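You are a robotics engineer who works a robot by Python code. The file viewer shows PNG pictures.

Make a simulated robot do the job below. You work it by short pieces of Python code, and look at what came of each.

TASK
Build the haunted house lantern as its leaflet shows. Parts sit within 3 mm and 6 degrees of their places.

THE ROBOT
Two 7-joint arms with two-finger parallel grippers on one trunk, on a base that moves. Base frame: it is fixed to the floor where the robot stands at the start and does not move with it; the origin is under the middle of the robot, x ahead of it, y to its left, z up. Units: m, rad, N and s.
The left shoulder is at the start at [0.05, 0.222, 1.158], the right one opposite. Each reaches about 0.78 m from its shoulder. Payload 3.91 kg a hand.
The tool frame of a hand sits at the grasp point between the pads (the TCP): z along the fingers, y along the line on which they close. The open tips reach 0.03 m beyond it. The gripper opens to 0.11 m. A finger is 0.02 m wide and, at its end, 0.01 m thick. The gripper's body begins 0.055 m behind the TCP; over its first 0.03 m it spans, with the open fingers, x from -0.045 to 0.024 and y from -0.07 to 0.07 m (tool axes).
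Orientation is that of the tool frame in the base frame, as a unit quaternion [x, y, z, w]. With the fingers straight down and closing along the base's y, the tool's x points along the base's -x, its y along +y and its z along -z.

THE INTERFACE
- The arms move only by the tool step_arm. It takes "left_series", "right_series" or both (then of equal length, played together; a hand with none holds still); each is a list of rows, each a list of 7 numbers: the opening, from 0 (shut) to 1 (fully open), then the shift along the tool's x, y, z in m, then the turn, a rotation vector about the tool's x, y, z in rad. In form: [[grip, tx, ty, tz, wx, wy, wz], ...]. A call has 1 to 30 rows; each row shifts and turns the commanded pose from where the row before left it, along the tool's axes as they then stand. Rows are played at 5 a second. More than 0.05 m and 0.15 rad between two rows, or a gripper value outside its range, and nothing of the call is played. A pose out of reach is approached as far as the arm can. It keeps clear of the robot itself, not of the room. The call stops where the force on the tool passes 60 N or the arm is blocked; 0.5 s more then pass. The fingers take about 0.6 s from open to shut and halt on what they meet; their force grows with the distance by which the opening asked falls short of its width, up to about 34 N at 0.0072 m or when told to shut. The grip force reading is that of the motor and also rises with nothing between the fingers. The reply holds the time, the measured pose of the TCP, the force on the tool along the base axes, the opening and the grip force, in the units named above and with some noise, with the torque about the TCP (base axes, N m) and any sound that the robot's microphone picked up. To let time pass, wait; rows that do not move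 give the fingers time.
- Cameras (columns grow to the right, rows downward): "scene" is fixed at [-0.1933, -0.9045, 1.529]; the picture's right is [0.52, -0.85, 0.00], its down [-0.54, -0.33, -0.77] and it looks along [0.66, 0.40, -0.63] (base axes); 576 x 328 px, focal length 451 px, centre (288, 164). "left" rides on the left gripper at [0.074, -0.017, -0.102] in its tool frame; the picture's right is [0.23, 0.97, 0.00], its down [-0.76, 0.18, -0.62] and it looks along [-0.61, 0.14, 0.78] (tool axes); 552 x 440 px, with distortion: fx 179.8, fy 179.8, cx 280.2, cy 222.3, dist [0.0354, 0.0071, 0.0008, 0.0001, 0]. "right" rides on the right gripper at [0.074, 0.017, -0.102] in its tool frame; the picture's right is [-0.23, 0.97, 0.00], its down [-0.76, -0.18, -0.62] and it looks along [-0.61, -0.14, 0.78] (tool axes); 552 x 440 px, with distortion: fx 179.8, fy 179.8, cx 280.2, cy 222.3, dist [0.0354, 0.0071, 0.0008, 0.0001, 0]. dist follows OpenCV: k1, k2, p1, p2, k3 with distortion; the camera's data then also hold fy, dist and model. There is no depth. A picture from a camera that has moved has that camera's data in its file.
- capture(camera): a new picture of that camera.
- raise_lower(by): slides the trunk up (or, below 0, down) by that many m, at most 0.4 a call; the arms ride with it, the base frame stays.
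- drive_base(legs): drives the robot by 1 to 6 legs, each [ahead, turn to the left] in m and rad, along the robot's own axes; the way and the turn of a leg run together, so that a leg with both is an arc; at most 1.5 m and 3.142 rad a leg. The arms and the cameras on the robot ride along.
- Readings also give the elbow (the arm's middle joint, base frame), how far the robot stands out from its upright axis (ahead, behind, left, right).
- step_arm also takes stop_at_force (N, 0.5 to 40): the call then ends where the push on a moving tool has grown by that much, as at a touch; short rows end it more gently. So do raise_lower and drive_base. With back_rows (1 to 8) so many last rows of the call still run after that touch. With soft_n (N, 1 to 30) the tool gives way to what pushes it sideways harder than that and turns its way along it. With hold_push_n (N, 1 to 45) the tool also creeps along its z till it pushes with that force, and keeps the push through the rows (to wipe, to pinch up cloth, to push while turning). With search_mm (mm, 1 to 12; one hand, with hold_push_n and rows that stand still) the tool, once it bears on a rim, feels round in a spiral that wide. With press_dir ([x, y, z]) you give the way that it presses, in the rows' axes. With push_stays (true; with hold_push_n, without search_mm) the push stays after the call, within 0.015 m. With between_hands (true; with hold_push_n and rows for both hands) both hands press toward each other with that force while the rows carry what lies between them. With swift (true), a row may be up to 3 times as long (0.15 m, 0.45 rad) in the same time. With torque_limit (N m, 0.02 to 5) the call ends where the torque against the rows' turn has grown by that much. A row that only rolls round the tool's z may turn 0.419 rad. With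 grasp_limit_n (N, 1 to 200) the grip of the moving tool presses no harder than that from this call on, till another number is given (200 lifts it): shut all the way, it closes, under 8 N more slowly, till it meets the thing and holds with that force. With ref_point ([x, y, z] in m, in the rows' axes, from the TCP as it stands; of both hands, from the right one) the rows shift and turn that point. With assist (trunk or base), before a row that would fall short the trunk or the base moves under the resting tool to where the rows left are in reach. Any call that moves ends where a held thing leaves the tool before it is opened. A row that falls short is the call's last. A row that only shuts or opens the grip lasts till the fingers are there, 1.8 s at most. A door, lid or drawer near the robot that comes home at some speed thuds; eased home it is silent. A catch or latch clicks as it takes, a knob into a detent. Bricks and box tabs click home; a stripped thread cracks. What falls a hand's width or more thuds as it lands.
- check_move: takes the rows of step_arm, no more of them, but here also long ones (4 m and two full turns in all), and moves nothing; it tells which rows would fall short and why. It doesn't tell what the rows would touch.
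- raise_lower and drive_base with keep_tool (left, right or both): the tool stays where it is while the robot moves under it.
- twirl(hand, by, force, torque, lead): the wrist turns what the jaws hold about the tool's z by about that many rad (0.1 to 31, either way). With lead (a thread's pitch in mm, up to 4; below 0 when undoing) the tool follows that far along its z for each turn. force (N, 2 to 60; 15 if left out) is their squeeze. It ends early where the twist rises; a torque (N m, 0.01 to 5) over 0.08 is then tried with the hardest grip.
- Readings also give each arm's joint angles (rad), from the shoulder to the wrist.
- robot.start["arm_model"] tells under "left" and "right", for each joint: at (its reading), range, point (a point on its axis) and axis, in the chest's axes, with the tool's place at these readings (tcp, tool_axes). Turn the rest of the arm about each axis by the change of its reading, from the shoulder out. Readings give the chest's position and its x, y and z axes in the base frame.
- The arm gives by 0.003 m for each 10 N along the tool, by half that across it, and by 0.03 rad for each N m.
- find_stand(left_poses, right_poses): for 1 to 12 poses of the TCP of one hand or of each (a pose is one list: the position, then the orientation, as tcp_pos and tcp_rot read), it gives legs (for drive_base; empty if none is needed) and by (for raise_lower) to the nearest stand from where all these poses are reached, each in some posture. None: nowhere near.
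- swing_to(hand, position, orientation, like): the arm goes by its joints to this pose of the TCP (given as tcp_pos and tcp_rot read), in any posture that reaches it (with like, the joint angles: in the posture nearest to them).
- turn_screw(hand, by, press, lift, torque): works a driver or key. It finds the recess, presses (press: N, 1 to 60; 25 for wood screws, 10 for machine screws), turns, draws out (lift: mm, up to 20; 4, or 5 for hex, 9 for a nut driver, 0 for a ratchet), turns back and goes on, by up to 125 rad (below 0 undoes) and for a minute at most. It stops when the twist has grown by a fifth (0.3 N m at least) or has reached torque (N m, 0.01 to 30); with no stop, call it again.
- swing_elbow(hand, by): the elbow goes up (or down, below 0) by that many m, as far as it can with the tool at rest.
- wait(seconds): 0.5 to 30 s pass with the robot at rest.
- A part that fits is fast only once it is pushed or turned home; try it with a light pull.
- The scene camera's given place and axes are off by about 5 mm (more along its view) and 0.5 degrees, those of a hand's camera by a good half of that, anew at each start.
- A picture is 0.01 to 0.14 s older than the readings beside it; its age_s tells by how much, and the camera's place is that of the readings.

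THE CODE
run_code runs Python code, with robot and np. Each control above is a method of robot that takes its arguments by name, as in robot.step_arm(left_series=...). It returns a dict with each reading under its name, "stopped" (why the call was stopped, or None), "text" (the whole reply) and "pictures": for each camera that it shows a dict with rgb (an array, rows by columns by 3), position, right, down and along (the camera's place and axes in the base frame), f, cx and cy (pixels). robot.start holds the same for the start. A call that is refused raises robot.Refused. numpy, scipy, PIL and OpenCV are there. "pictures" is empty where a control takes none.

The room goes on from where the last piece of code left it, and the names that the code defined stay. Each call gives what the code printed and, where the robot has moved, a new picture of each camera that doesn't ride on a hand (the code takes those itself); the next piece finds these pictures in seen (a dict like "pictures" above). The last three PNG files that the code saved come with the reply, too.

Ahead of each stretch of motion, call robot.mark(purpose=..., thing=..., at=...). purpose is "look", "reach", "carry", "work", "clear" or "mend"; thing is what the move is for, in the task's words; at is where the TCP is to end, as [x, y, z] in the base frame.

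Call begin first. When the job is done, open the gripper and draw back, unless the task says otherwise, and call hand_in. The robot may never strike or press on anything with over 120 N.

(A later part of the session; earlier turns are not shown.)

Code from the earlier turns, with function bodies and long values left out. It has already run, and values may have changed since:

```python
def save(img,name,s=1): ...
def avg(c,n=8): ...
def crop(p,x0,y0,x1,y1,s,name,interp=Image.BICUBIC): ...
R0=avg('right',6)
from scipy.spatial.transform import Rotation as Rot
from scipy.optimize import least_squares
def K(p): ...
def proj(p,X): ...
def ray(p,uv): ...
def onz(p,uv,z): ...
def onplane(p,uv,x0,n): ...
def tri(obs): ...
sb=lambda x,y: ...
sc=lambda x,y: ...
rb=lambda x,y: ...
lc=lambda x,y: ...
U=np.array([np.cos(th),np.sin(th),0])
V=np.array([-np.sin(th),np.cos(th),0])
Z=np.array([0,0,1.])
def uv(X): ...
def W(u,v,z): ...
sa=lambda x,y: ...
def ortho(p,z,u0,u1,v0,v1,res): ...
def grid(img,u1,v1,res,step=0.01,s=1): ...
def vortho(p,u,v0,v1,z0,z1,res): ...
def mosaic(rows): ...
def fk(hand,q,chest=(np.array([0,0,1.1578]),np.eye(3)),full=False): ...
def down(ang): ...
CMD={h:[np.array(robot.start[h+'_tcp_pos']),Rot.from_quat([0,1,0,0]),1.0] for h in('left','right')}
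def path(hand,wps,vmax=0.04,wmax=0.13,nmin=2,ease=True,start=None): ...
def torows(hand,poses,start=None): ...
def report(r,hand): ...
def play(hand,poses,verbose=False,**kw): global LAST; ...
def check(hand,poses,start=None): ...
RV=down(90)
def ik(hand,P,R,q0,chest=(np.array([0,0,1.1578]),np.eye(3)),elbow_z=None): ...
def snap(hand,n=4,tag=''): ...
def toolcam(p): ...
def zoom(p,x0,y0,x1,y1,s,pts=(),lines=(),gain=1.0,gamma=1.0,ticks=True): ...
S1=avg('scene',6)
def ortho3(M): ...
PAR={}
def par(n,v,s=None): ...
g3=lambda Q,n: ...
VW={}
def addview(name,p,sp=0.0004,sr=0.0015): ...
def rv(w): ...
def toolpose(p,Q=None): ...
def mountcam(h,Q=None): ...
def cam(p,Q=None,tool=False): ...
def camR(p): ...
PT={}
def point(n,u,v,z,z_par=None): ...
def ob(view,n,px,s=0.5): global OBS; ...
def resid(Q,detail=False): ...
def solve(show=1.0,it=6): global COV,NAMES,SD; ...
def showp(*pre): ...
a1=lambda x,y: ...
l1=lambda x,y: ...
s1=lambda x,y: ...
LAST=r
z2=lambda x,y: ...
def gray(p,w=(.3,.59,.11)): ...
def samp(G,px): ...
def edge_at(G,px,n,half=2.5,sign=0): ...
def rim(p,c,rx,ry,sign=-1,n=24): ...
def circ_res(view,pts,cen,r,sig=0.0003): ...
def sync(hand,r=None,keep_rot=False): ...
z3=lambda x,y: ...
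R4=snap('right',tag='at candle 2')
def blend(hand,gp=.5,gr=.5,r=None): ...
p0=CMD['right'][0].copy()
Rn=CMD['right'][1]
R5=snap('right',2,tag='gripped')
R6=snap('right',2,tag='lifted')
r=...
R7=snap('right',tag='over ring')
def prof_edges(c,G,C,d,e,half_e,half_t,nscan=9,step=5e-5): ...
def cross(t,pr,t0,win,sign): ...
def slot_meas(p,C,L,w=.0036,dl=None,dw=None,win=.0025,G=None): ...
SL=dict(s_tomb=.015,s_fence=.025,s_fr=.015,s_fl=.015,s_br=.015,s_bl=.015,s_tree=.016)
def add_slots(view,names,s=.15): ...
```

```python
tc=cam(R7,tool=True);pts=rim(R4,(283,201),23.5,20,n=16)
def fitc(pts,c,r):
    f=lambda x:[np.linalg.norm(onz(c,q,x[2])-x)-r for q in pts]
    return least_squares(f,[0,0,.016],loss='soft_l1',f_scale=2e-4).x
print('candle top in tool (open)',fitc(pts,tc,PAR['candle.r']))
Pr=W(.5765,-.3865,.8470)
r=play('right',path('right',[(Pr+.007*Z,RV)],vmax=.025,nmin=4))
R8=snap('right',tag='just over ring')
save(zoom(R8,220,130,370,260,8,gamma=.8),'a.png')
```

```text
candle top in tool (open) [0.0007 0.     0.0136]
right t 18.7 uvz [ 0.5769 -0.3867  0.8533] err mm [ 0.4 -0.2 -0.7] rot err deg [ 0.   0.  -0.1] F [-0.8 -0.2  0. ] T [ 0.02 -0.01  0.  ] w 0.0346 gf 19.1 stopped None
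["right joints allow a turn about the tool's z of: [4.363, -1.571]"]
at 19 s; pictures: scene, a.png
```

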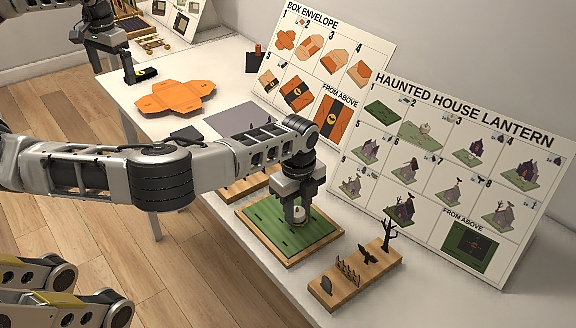

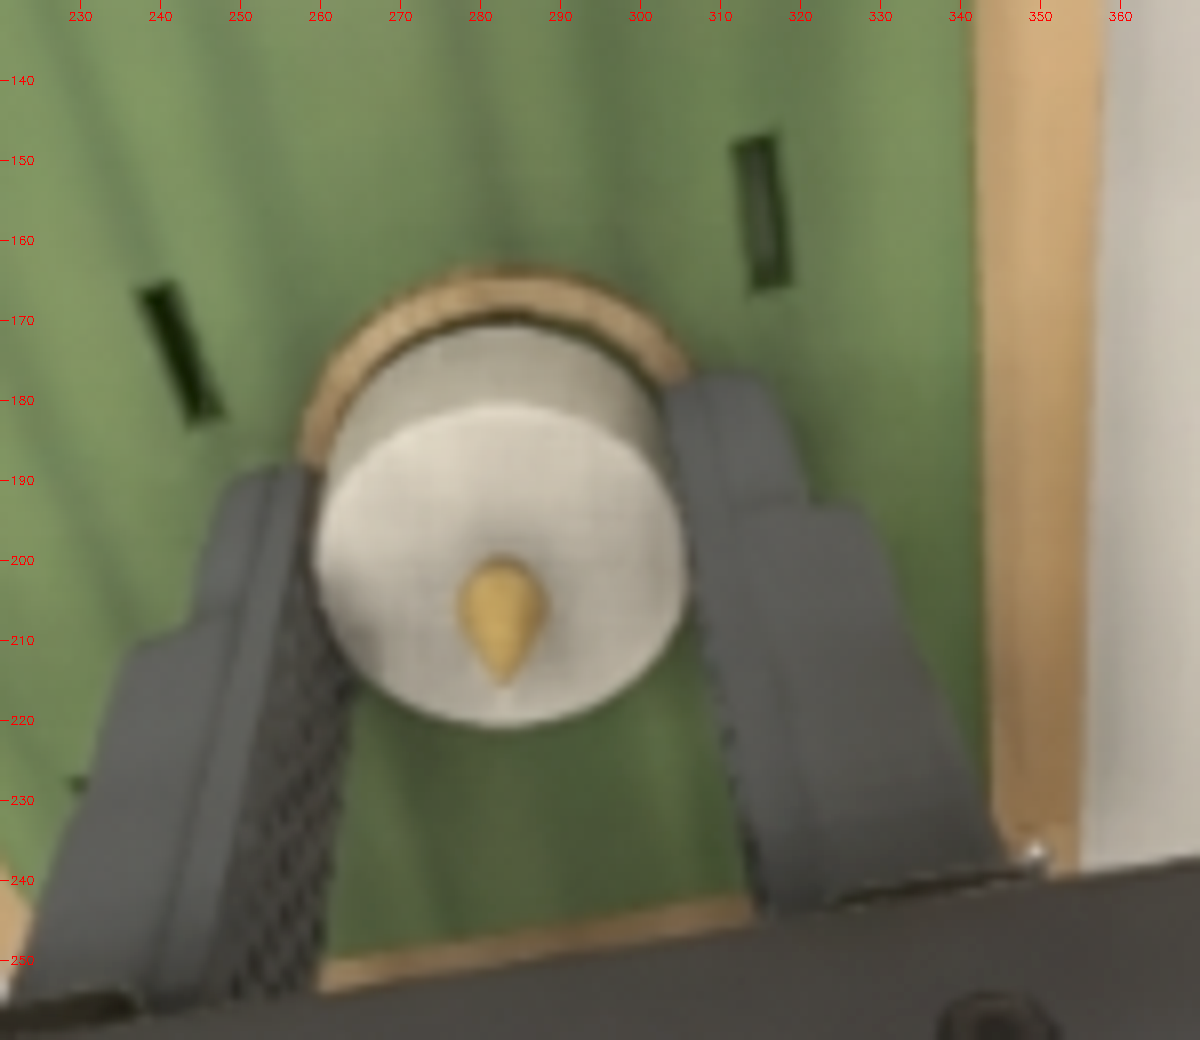

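```python
addview('R8',R8);add_slots('R8',['s_fence','s_tree','s_fl','s_bl']);solve();showp('right','z_','s_')
r=play('right',path('right',[(W(.5763,-.3868,.8460),RV)],nmin=4,ease=False),stop_at_force=3,verbose=True)
R9=snap('right',tag='in ring')
save(zoom(R9,220,130,370,260,8,gamma=.8),'a.png')
```

```text
R8 s_fence [ 514.3733 -329.1313  814.8294] w 3.67 l 24.51
R8 s_tree [ 606.8271 -312.2948  814.8294] w 4.08 l 14.71
R8 s_fl [ 547.2556 -367.054   814.8294] w 3.85 l 14.88
R8 s_bl [ 607.12   -366.5258  814.8294] w 4.37 l 14.86
rms px 0.211 n 75
right_tx -1.47±0.45; right_rx -7.13±2.15; right_ty -0.94±0.39; right_ry -0.43±2.29; right_tz -0.47±0.73; right_rz -6.55±2.04; z_table 799.34±0.61; z_rack 818.16±0.75; z_base 813.79±0.98; z_box 811.83±1.28; s_tomb.u 513.79±0.54; s_tomb.v -425.27±0.57; s_fence.u 513.12±0.39; s_fence.v -328.82±0.34; s_fr.u 546.67±0.54; s_fr.v -407.08±0.57; s_fl.u 546.48±0.33; s_fl.v -367.13±0.40; s_br.u 606.77±0.60; s_br.v -407.19±0.63; s_bl.u 607.06±0.35; s_bl.v -366.79±0.45; s_tree.u 606.82±0.38; s_tree.v -311.72±0.37
right t 20.1 uvz [ 0.576  -0.3872  0.8499] err mm [-0.3 -0.4  3.9] rot err deg [ 0.   0.  -0.1] F [-0.5 -0.1  0.8] T [-0.03 -0.01  0.01] w 0.0346 gf 19.1 stopped stopped in row 4 (right hand): the force on the tool changed by as much as was asked; the commanded pose now lies on the row's line, as far along as the tool got
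t: 20.1
left_tcp_pos: [0.4508, -0.0001, 1.0026]
left_tcp_rot: [-0.001, 1.0, -0.001, 0.001]
left_ft_force: [-0.2, 0.9, 0.1]
left_ft_torque: [0.02, 0.02, 0.01]
left_gripper_width: 0.11
left_grip_force: 0.1
left_joint angles: [1.81, 0.194, -1.485, 1.391, -1.36, 1.738, -1.915]
left_elbow: [0.3372, 0.2623, 1.1404]
right_tcp_pos: [0.394, -0.5714, 0.8499]
right_tcp_rot: [0.827, 0.562, 0.0, 0.0]
right_ft_force: [-0.5, 0.1, 0.8]
right_ft_torque: [-0.03, 0.0, 0.01]
right_gripper_width: 0.0346
right_grip_force: 19.1
right_joint angles: [-0.834, 1.812, 0.522, 1.295, -1.319, 1.306, -1.349]
right_elbow: [0.1235, -0.5094, 1.111]
right joints allow a turn about the tool's z of: [4.363, -1.571]
trunk travel left (down, up): [-0.311, 0.172]
robot x, y, heading: [0.0034, -0.0004, -0.001]
stands out: [0.496, 0.293, 0.32, 0.619]
chest position: [0.0004, -0.0005, 1.07]
chest axes: [[1.0, 0.0, 0.0], [0.0, 1.0, 0.0], [0.0, 0.0, 1.0]]
stopped in row 4 (right hand): the force on the tool changed by as much as was asked; the commanded pose now lies on the row's line, as far along as the tool got
at 20 s; pictures: scene, a.png
```

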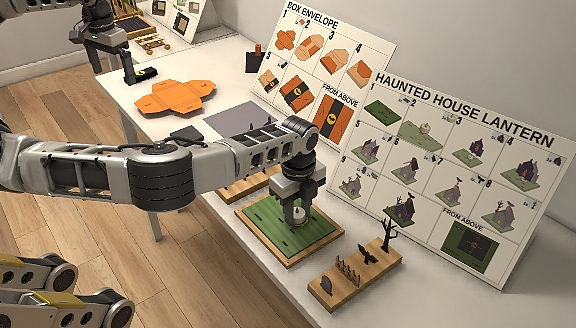

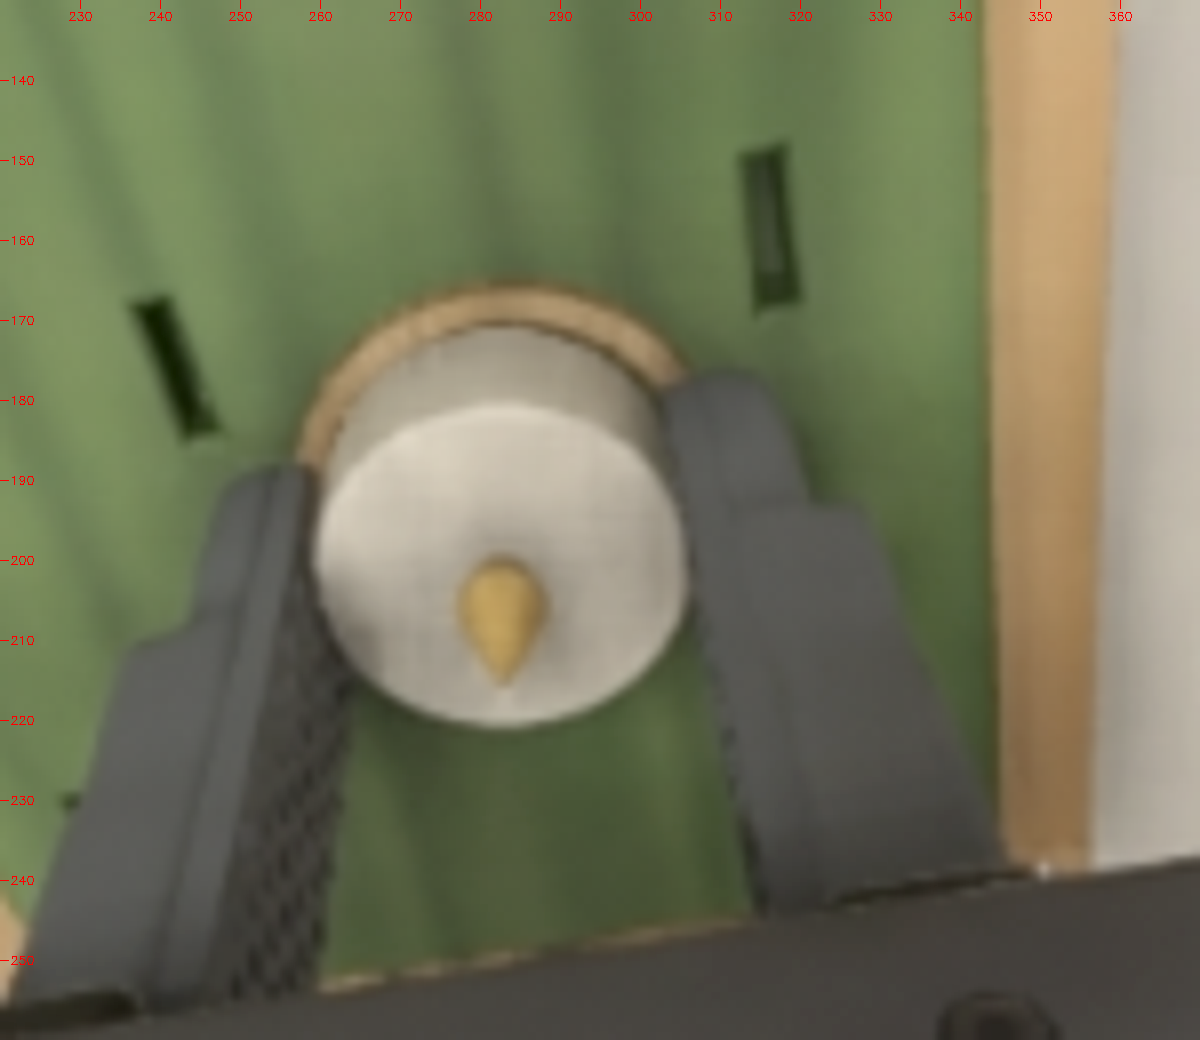

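```python
addview('R9',R9);add_slots('R9',['s_fence','s_tree','s_fl','s_bl']);solve()
def circle_fit(p,C,r,sign,angs,w=(1,0,0)):
    c=cam(p);G=gray(p,w);pts=[]
    for a in np.radians(angs):
        d=np.cos(a)*U+np.sin(a)*V;t,pr=prof_edges(c,G,C+r*d,d,np.cross(Z,d),.001,.004,3);pts.append(uv(C+(r+cross(t,pr,0,.002,sign))*d)[:2])
    pts=np.array(pts);s=least_squares(lambda x:np.linalg.norm(pts-x[:2],axis=1)-x[2],[*uv(C)[:2],r],loss='soft_l1',f_scale=2e-4);return s.x*1e3
C=W(.5767,-.387,.8195)
for p in(R7,R8):print('inner',circle_fit(p,C,.0195,1,np.linspace(-5,185,20) if p is R7 else np.linspace(35,145,14)),'outer',circle_fit(p,C,.0233,-1,np.linspace(-5,185,20) if p is R7 else np.linspace(35,145,14)))
print('R9 candle top',circle_fit(R9,W(.576,-.3868,.8358),.018,-1,np.r_[np.linspace(50,130,8),np.linspace(220,320,8)],(0,0,1)))
print(uv(toolpose(R9)[0]))
```

```text
R9 s_fence [ 512.8283 -329.6932  813.7939] w 3.73 l 24.80
R9 s_tree [ 606.272  -312.7859  813.7939] w 4.10 l 14.91
R9 s_fl [ 546.0615 -368.0729  813.7939] w 3.80 l 14.84
R9 s_bl [ 606.5105 -367.832   813.7939] w 4.27 l 15.18
rms px 0.208 n 79
inner [ 576.902  -386.5473   18.6265] outer [ 576.8017 -387.0922   22.5646]
inner [ 576.582  -387.455    19.7848] outer [ 576.9415 -387.1426   22.5852]
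R9 candle top [ 576.2602 -385.8026   17.7954]
[ 0.5764 -0.3866  0.85  ]
at 20 s; pictures: none, as the robot has not moved
```

```python
CMD['right'][0]=toolpose(R9)[0].copy()
p1=CMD['right'][0]+W(.0005,-.0008,0)
r=play('right',[(p1,RV,0.),(p1,RV,0.)])
robot.mark(purpose='clear',thing='tea light',at=list(map(float,W(.585,-.375,.91))))
r=play('right',[(p1,RV,0.39)]+path('right',[(p1+.03*Z,RV,.39),(W(.585,-.375,.91),RV,.39)],start=(p1,RV,.39),vmax=.03))
R10=snap('right',tag='candle placed');addview('R10',R10)
save(zoom(R10,180,60,400,270,7,gamma=.8),'a.png')
```

```text
right t 20.5 uvz [ 0.5779 -0.3869  0.8505] err mm [1.1 0.5 0.5] rot err deg [ 0.16  0.03 -0.1 ] F [-0.8  0.1  0.7] T [-0.03  0.01  0.  ] w 0.0346 gf 19.3 stopped None
["right joints allow a turn about the tool's z of: [4.363, -1.571]"]
right t 22.3 uvz [ 0.5858 -0.375   0.9106] err mm [0.8 0.  0.6] rot err deg [-0.03  0.16 -0.1 ] F [ 0.1  0.7 -0.8] T [ 0.04  0.03 -0.02] w 0.0434 gf 0.0 stopped None
["right joints allow a turn about the tool's z of: [4.363, -1.571]"]
at 22 s; pictures: scene, a.png
```

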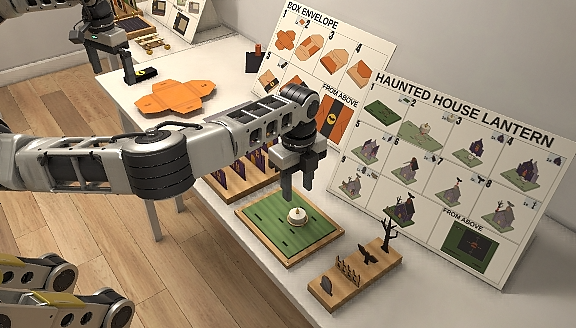

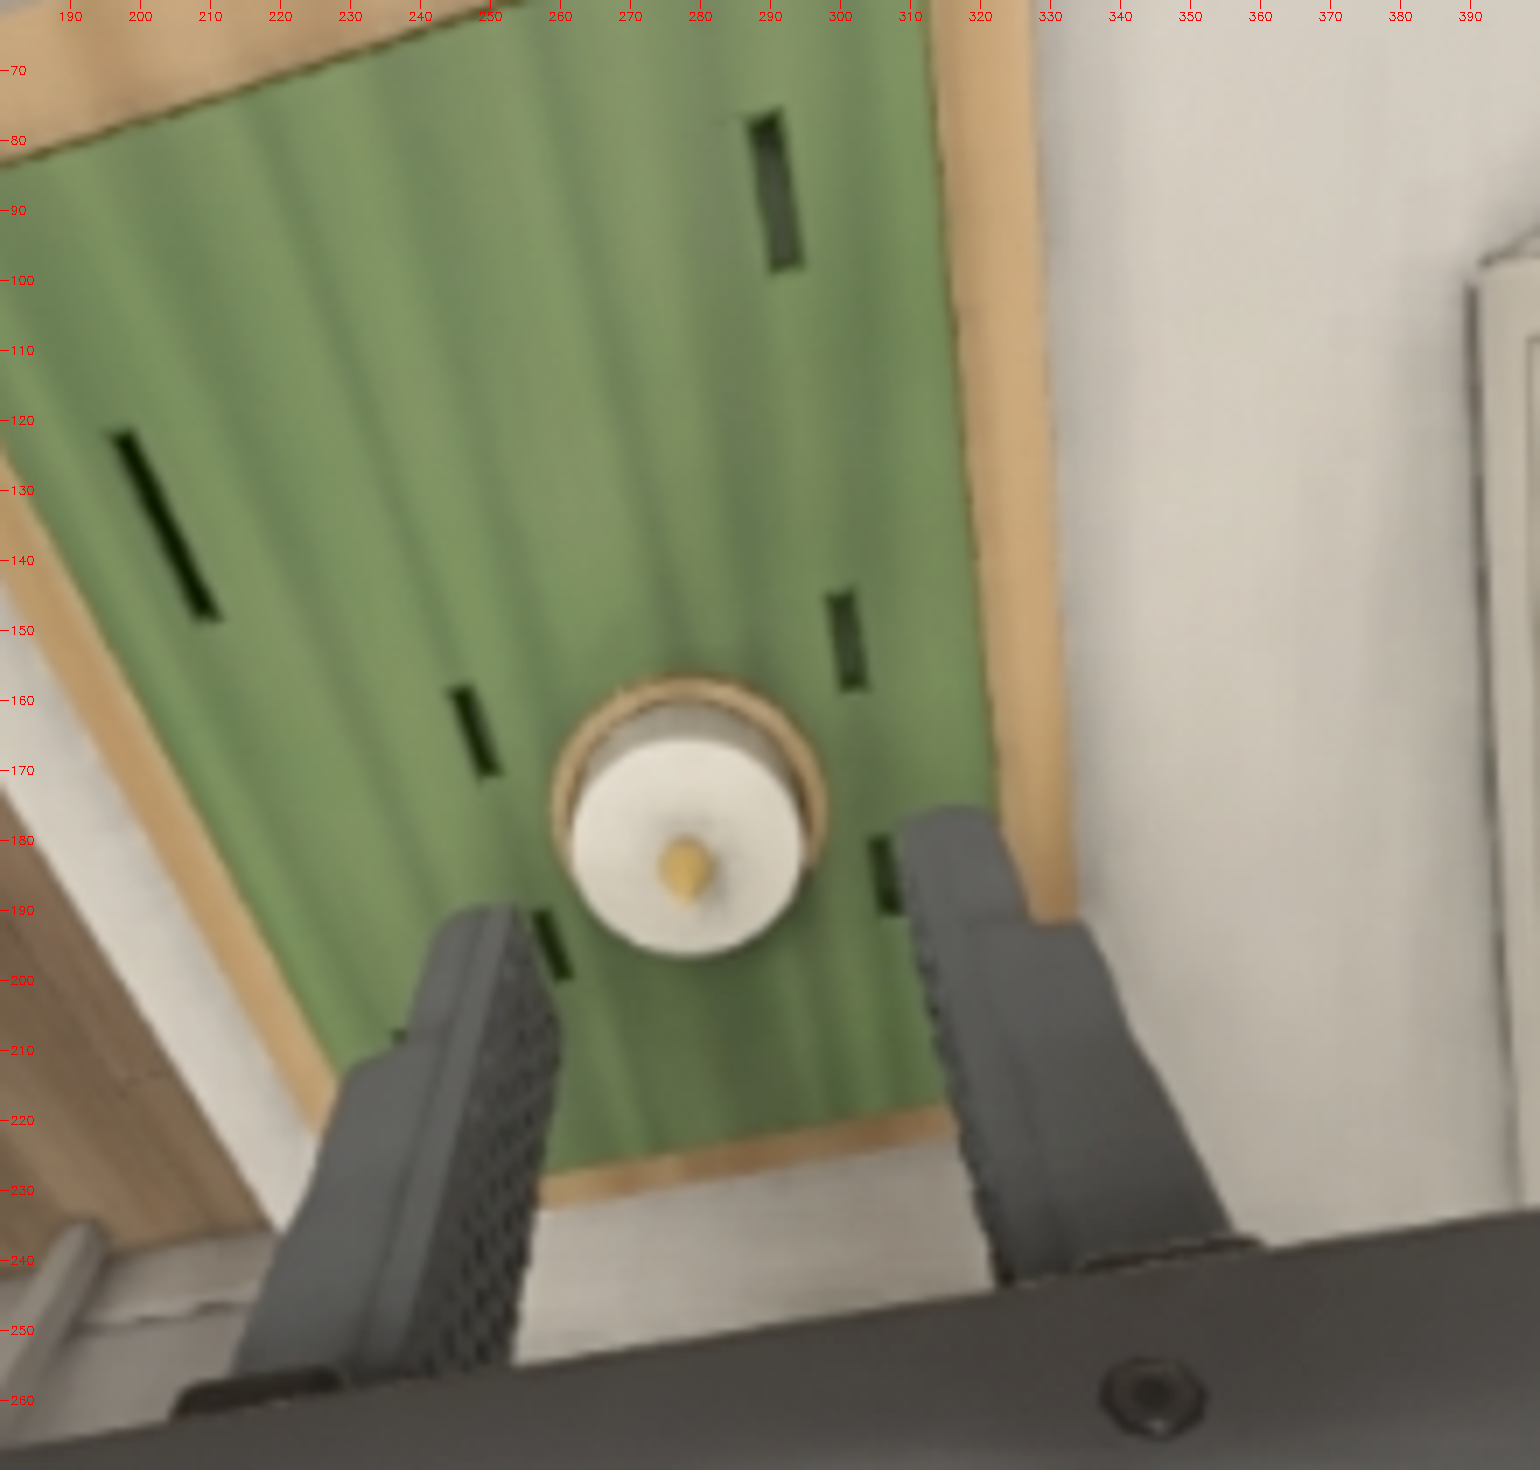

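```python
add_slots('R10',['s_fence','s_tree','s_fl','s_bl','s_fr']);solve();showp('right','z_','s_')
for z in(.829,.831,.833,.835):print(z,circle_fit(R10,W(.5768,-.387,z),.018,-1,np.linspace(0,345,24),(0,0,1)))
S2=avg('scene',4);S2['hand']='scene';addview('S2',S2)
c=cam(S2);a=np.linspace(0,2*np.pi,40)
ls=[proj(c,[W(.5768+.018*np.cos(t),-.387+.018*np.sin(t),z) for t in a]) for z in(.831,)]
save(mosaic([[zoom(S2,280,198,315,232,20),zoom(S2,280,198,315,232,20,lines=ls)]]),'a.png')
print(PAR['candle.z'],PAR['candle.r'])
```

```text
R10 s_fence [ 513.5893 -329.5444  813.8199] w 3.65 l 25.26
R10 s_tree [ 607.3557 -312.1848  813.8199] w 4.48 l 15.36
R10 s_fl [ 546.8564 -367.6518  813.8199] w 3.95 l 14.85
R10 s_bl [ 607.4126 -367.6951  813.8199] w 4.60 l 14.65
R10 s_fr [ 546.8691 -407.8207  813.8199] w 3.77 l 14.79
rms px 0.204 n 84
right_tx -1.53±0.43; right_rx -7.79±2.01; right_ty -0.78±0.38; right_ry -0.97±2.20; right_tz -0.62±0.73; right_rz -7.23±2.00; z_table 799.28±0.61; z_rack 818.10±0.75; z_base 813.69±0.92; z_box 811.81±1.28; s_tomb.u 513.64±0.49; s_tomb.v -425.72±0.53; s_fence.u 513.04±0.35; s_fence.v -329.14±0.29; s_fr.u 546.43±0.33; s_fr.v -407.55±0.44; s_fl.u 546.41±0.27; s_fl.v -367.52±0.34; s_br.u 606.70±0.55; s_br.v -407.67±0.59; s_bl.u 607.05±0.28; s_bl.v -367.30±0.39; s_tree.u 606.86±0.31; s_tree.v -312.08±0.32
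0.829 [ 576.5494 -388.3267   18.339 ]
0.831 [ 576.8205 -387.4064   18.1326]
0.833 [ 577.0988 -386.4825   17.919 ]
0.835 [ 577.3836 -385.5475   17.716 ]
0.8160143557077034 0.0179087082538824
at 22 s; pictures: a.png
```

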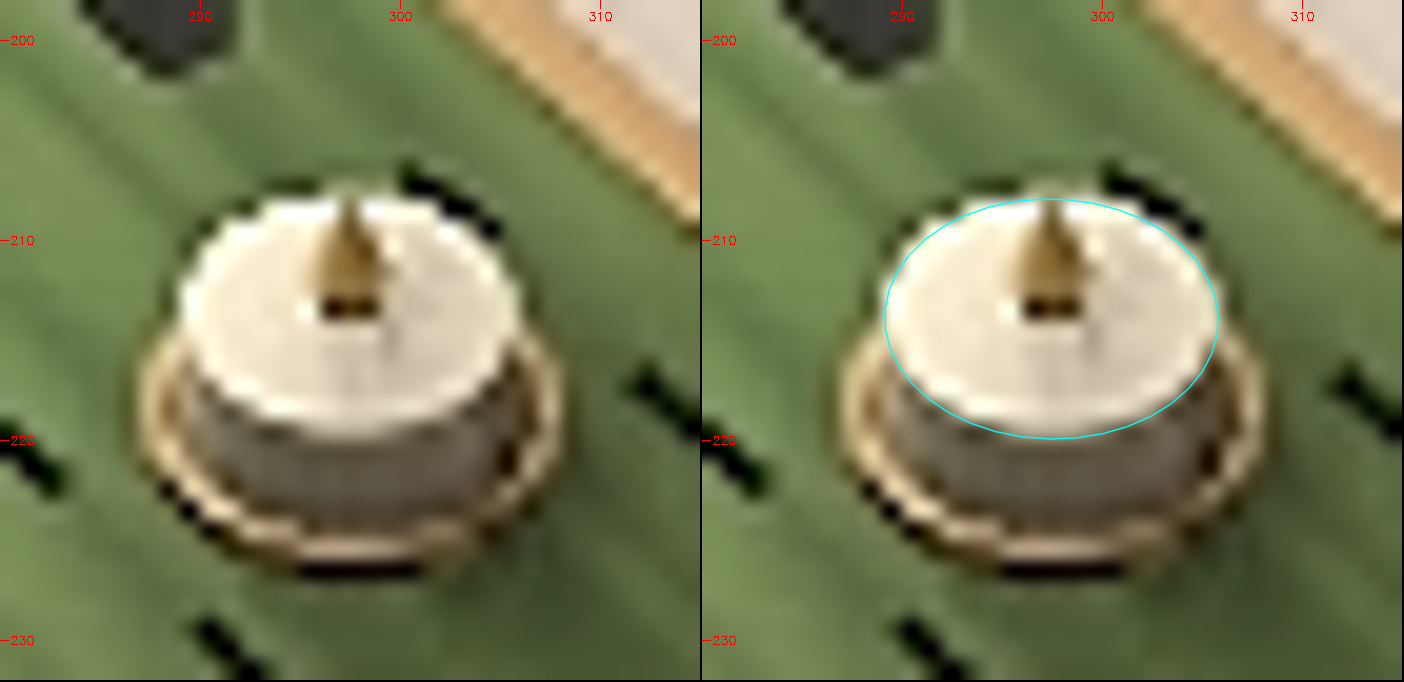

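```python
c=cam(S2)
BL=onz(c,(980/3,572/3),.8);BR=onz(c,(1503/3,868/3),.8);e=(BR-BL)/np.linalg.norm(BR-BL)
TL=onplane(c,(1125/3,203/3),BL,e);print(uv(BL),uv(BR),uv(TL))
EL=onz(c,sa(1010,918),.8);ER=onz(c,(1015/3,457/3),.8);e2=(ER-EL)/np.linalg.norm(ER-EL);print(uv(EL),uv(ER),uv(onplane(c,(860/3,0),EL,e2)))
blend('right',.5,.3)
Pg=W(.658,-.173,.915)
ps=path('right',[(W(.635,-.29,.955),RV,.3),(W(.658,-.19,.968),RV,.27),(W(.658,-.173,.96),RV,.27)])
check('right',ps+[(Pg,RV,.27),(Pg+.04*Z,RV,.27)])
```

```text
[ 0.6988 -0.3456  0.8   ] [ 0.7793 -0.7572  0.8   ] [ 0.848  -0.3164  1.0638]
[0.8137 0.15   0.8   ] [ 0.8215 -0.2522  0.8   ] [0.9601 0.1528 1.0585]
every row is in reach
at 22 s; pictures: scene
```

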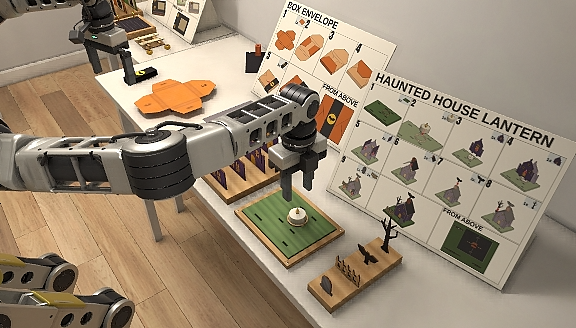

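```python
robot.mark(purpose='reach',thing='back wall',at=list(map(float,Pg)))
r=play('right',path('right',[(W(.635,-.29,.955),RV,.3),(W(.658,-.20,.966),RV,.27),(W(.658,-.173,.955),RV,.27)]))
print(r['right_joint angles'],r['chest position'])
R11=snap('right',tag='over back gable');addview('R11',R11)
save(zoom(R11,140,90,360,280,7,gamma=.7),'a.png')
```

```text
right t 24.5 uvz [ 0.657  -0.1733  0.9557] err mm [-1.  -0.3  0.7] rot err deg [ 0.22  0.12 -0.26] F [ 0.2 -0.6 -0.1] T [-0.02  0.03  0.01] w 0.0302 gf 0.1 stopped None
["right joints allow a turn about the tool's z of: [4.189, -1.92]"]
[-1.045, 2.438, 0.737, 0.981, -0.976, 1.431, -1.127] [0.0004, -0.0005, 1.0703]
at 25 s; pictures: scene, a.png
```

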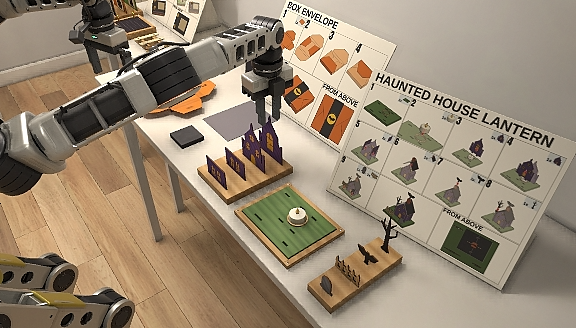

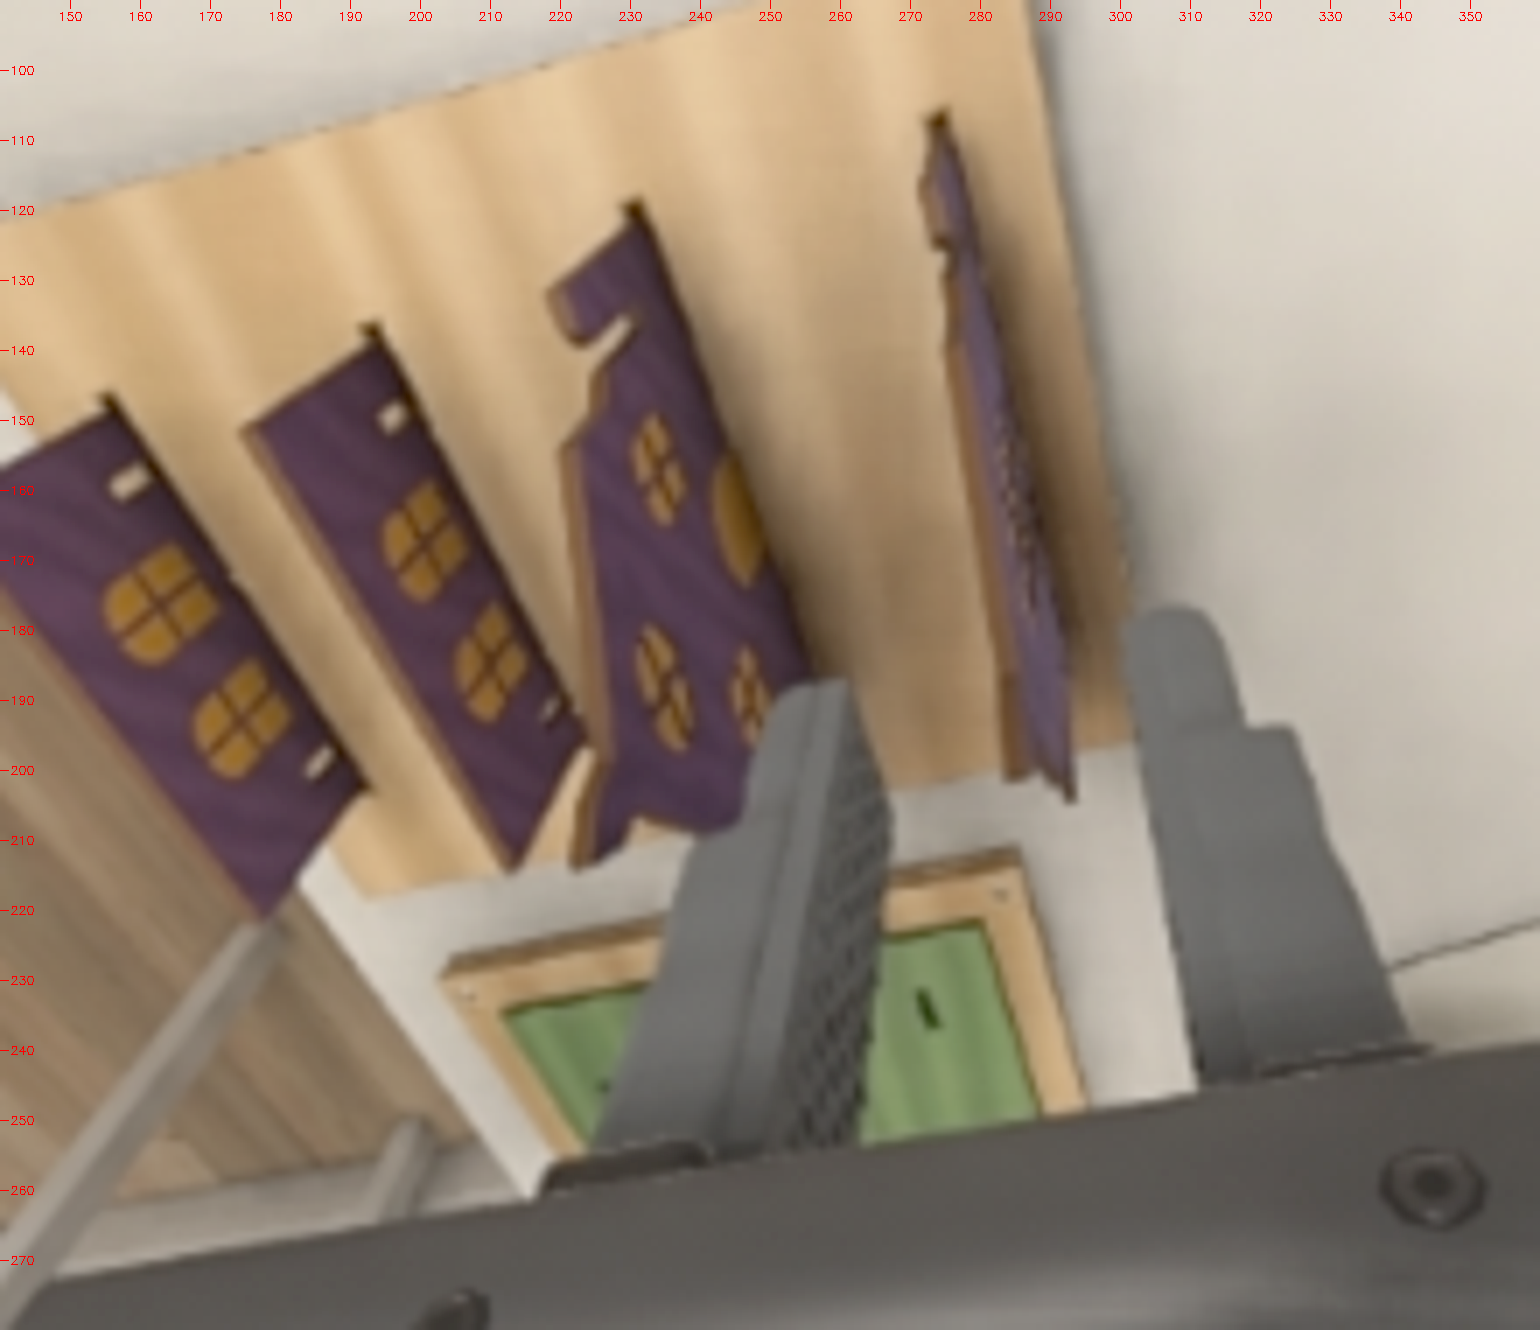

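```python
z11=lambda x,y:(140+x/7,90+y/7)
ob('R11','e1',z11(106,395));ob('R11','e2',z11(371,325));ob('R11','e3',z11(633,202));ob('R11','e4',z11(936,113))
ob('R11','rk_nr',z11(368,900))
add_slots('R11',['s_tree'],.2)
solve();showp('right','z_','e','R11','rk')
res=.0002
r1=[vortho(cam(R11),u,-.235,-.11,.81,.95,res)[:, ::1] for u in(.5045,.556,.6075)]
save(mosaic([r1]),'a.png')
r2=[vortho(cam(R0),u,-.235,-.11,.81,.95,res) for u in(.5015,.553,.6045)]
save(mosaic([r2]),'b.png')
r3=[vortho(cam(S1),u,-.235,-.11,.81,.95,res) for u in(.553,.6045,.6565)]
save(mosaic([r3]),'c.png')
```

```text
R11 s_tree [ 604.283  -312.7305  813.6934] w 3.69 l 14.15
rms px 0.218 n 90
   R0 rk_nl [1.16 0.38]
right_tx -1.45±0.40; right_rx -6.61±1.76; right_ty -1.28±0.33; right_ry -1.60±2.01; right_tz -0.56±0.69; right_rz -3.54±1.39; z_table 799.41±0.60; z_rack 818.39±0.69; z_base 814.35±0.78; z_box 811.85±1.27; rk_nl.u 485.34±0.42; rk_nl.v -104.03±0.51; rk_fl.u 674.94±0.54; rk_fl.v -102.97±0.54; rk_nr.u 486.53±0.65; rk_nr.v -243.42±0.67; rk_fr.u 676.53±1.47; rk_fr.v -242.75±1.65; e1.u 502.26±0.63; e1.v -130.81±0.59; e2.u 554.34±0.47; e2.v -130.45±0.52; e3.u 606.18±0.51; e3.v -123.29±0.54; e4.u 658.23±0.48; e4.v -122.94±0.52; R11.tx 0.32±0.31; R11.rx -0.45±1.38; R11.ty -0.30±0.33; R11.ry -1.14±1.37; R11.tz -0.24±0.36; R11.rz 0.99±1.40
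at 25 s; pictures: a.png, b.png, c.png
```

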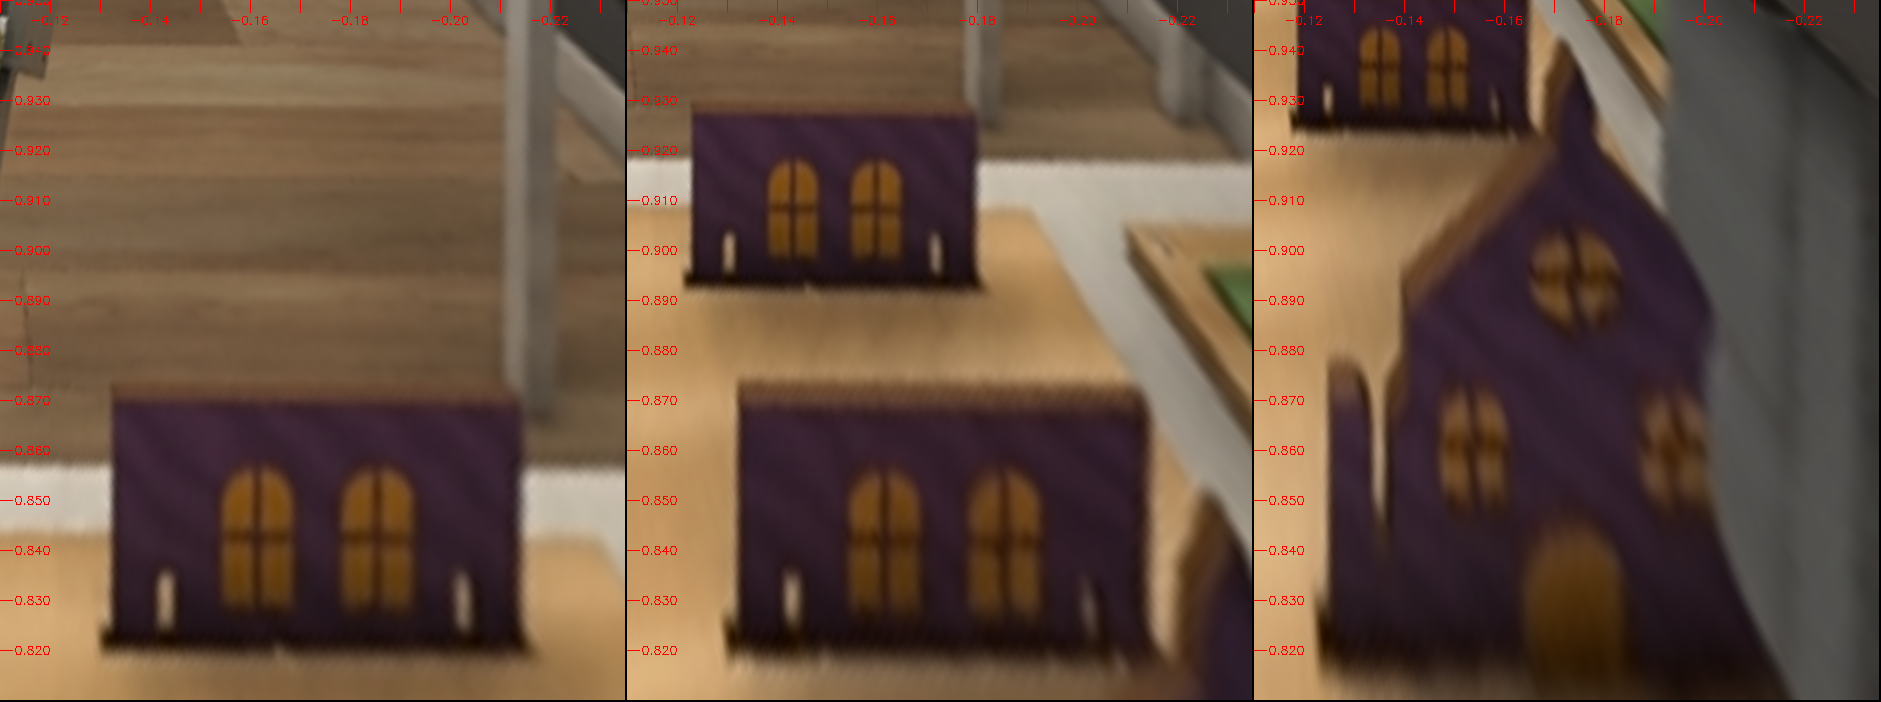

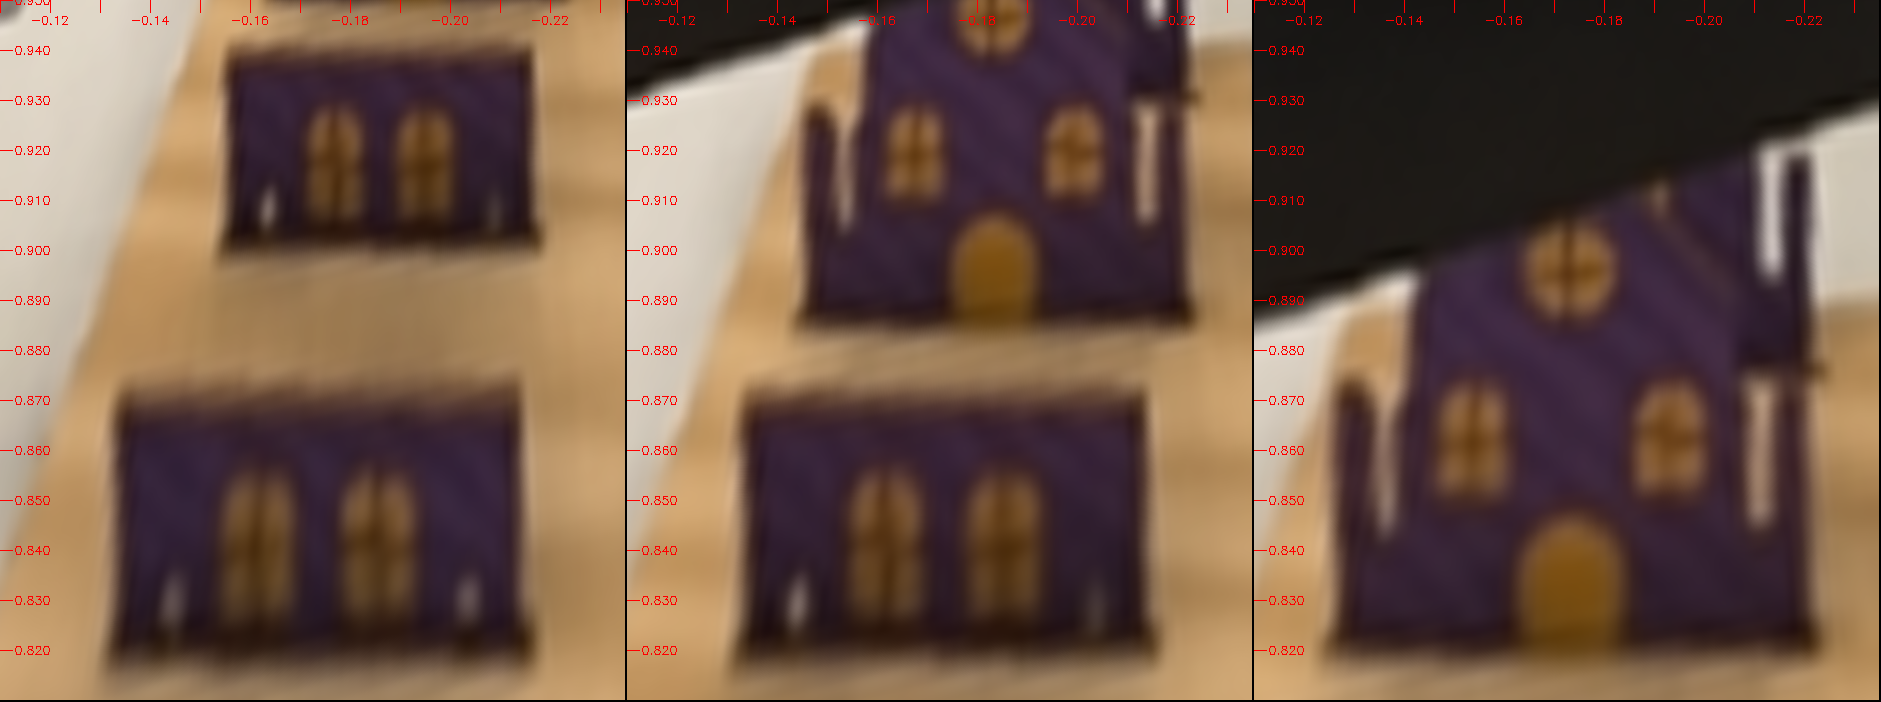

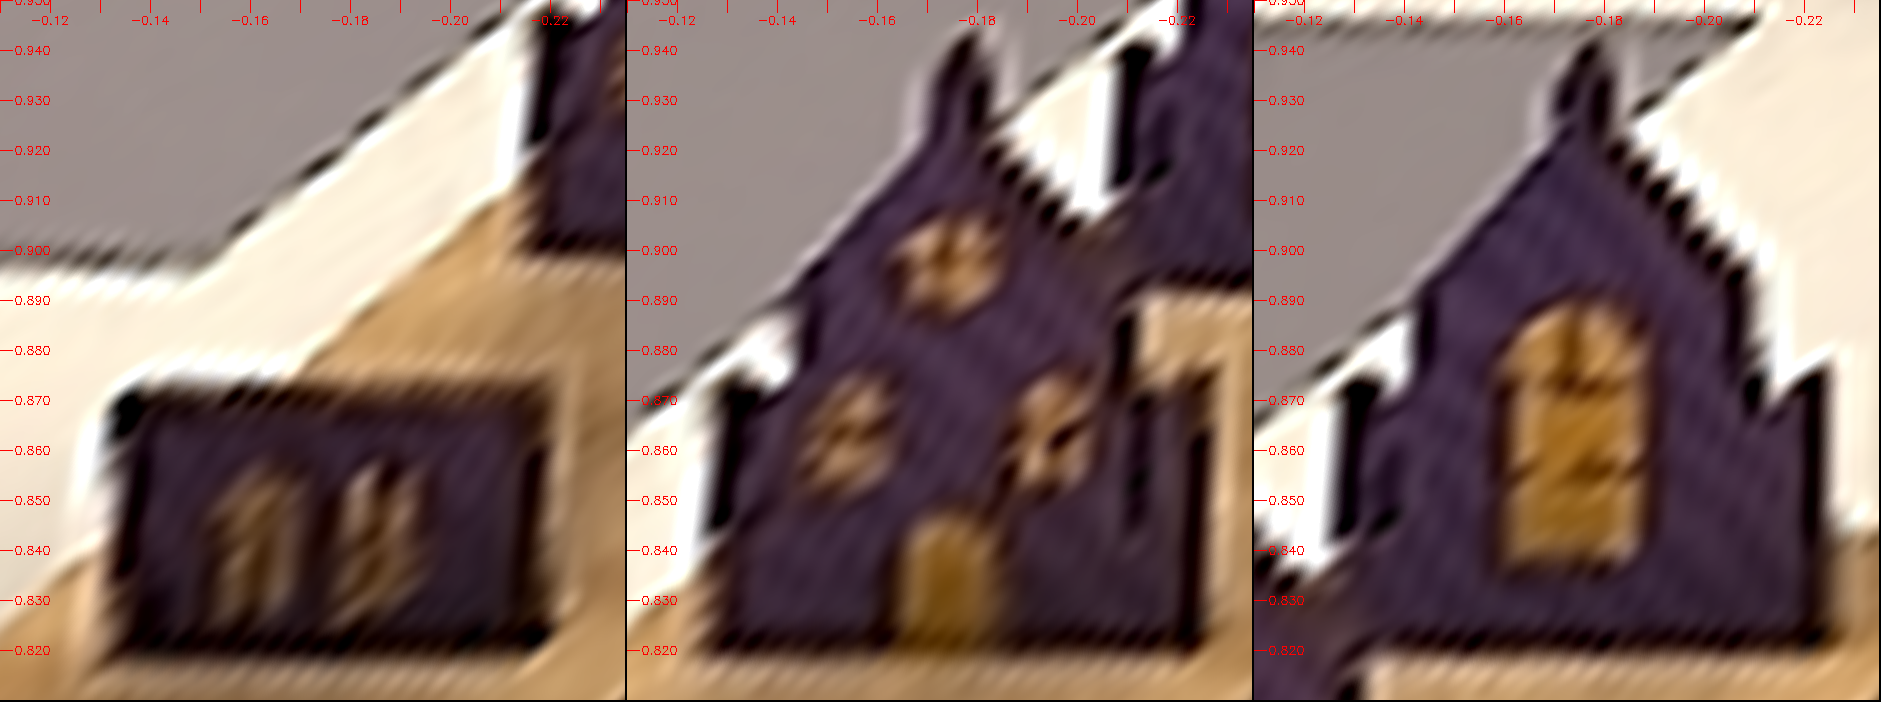

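```python
GH=[(.048,.818),(.048,.872),(.042,.872),(.0395,.866),(.0395,.843),(.0355,.843),(.0355,.866),(.033,.872),(.033,.888),(.0042,.919),(.0042,.930),(0,.941)]
GO=GH+[(-s,z) for s,z in GH[-2::-1]]
def outline(O,u,v,dz=0,yaw=0,t=.003):
    a=np.radians(yaw);d=np.cos(a)*V-np.sin(a)*U;n=np.cross(d,Z)
    return [np.array([W(u,v,z+dz)+s*d+k*t/2*n for s,z in O]) for k in(-1,1)]
c=cam(R11)
ls=[proj(c,o) for o in outline(GO,.6585,-.173,0,.3)+outline(GO,.6065,-.1733,0,.3)]
save(mosaic([[zoom(R11,210,98,305,220,9,gamma=.7),zoom(R11,210,98,305,220,9,gamma=.7,lines=ls)]]),'a.png')
print(uv(toolpose(R11)[0]))
```

```text
[ 0.6574 -0.1734  0.9555]
at 25 s; pictures: a.png
```

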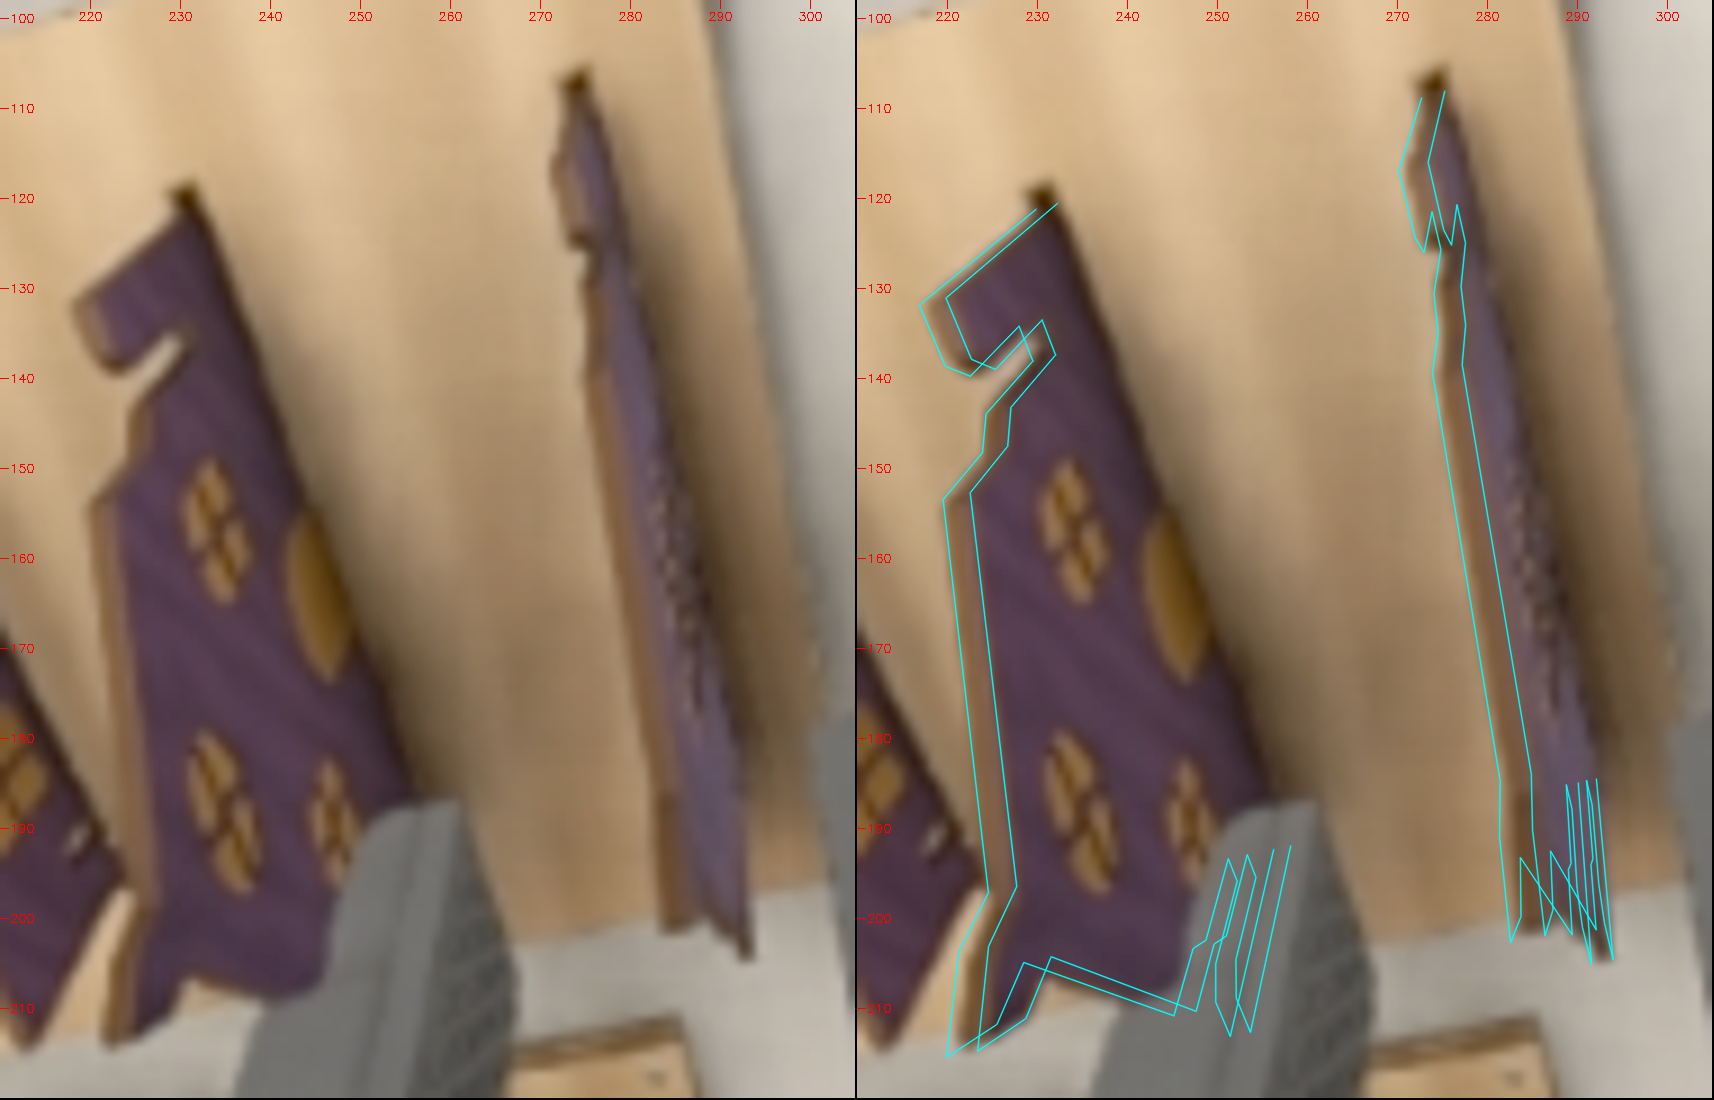

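```python
CMD['right'][0]=0.5*CMD['right'][0]+0.5*toolpose(R11)[0]
Pg=W(.6591,-.173,.912);RG=down(90.3)
r=play('right',path('right',[(Pg+.025*Z,RG,.2),(Pg,RG,.13)],vmax=.025))
R12=snap('right',tag='at back gable');addview('R12',R12)
c=cam(R12);ls=[proj(c,o) for o in outline(GO,.6591,-.173,0,.3)]
save(mosaic([[zoom(R12,230,98,330,260,7,gamma=.7),zoom(R12,230,98,330,260,7,gamma=.7,lines=ls)]]),'a.png')
```

```text
right t 25.7 uvz [ 0.6597 -0.1727  0.9105] err mm [ 0.6  0.3 -1.5] rot err deg [ 0.13  0.19 -0.15] F [-0.2 -0.6  0. ] T [-0.04 -0.03 -0.01] w 0.0143 gf 0.1 stopped None
["right joints allow a turn about the tool's z of: [4.189, -1.92]"]
at 26 s; pictures: scene, a.png
```

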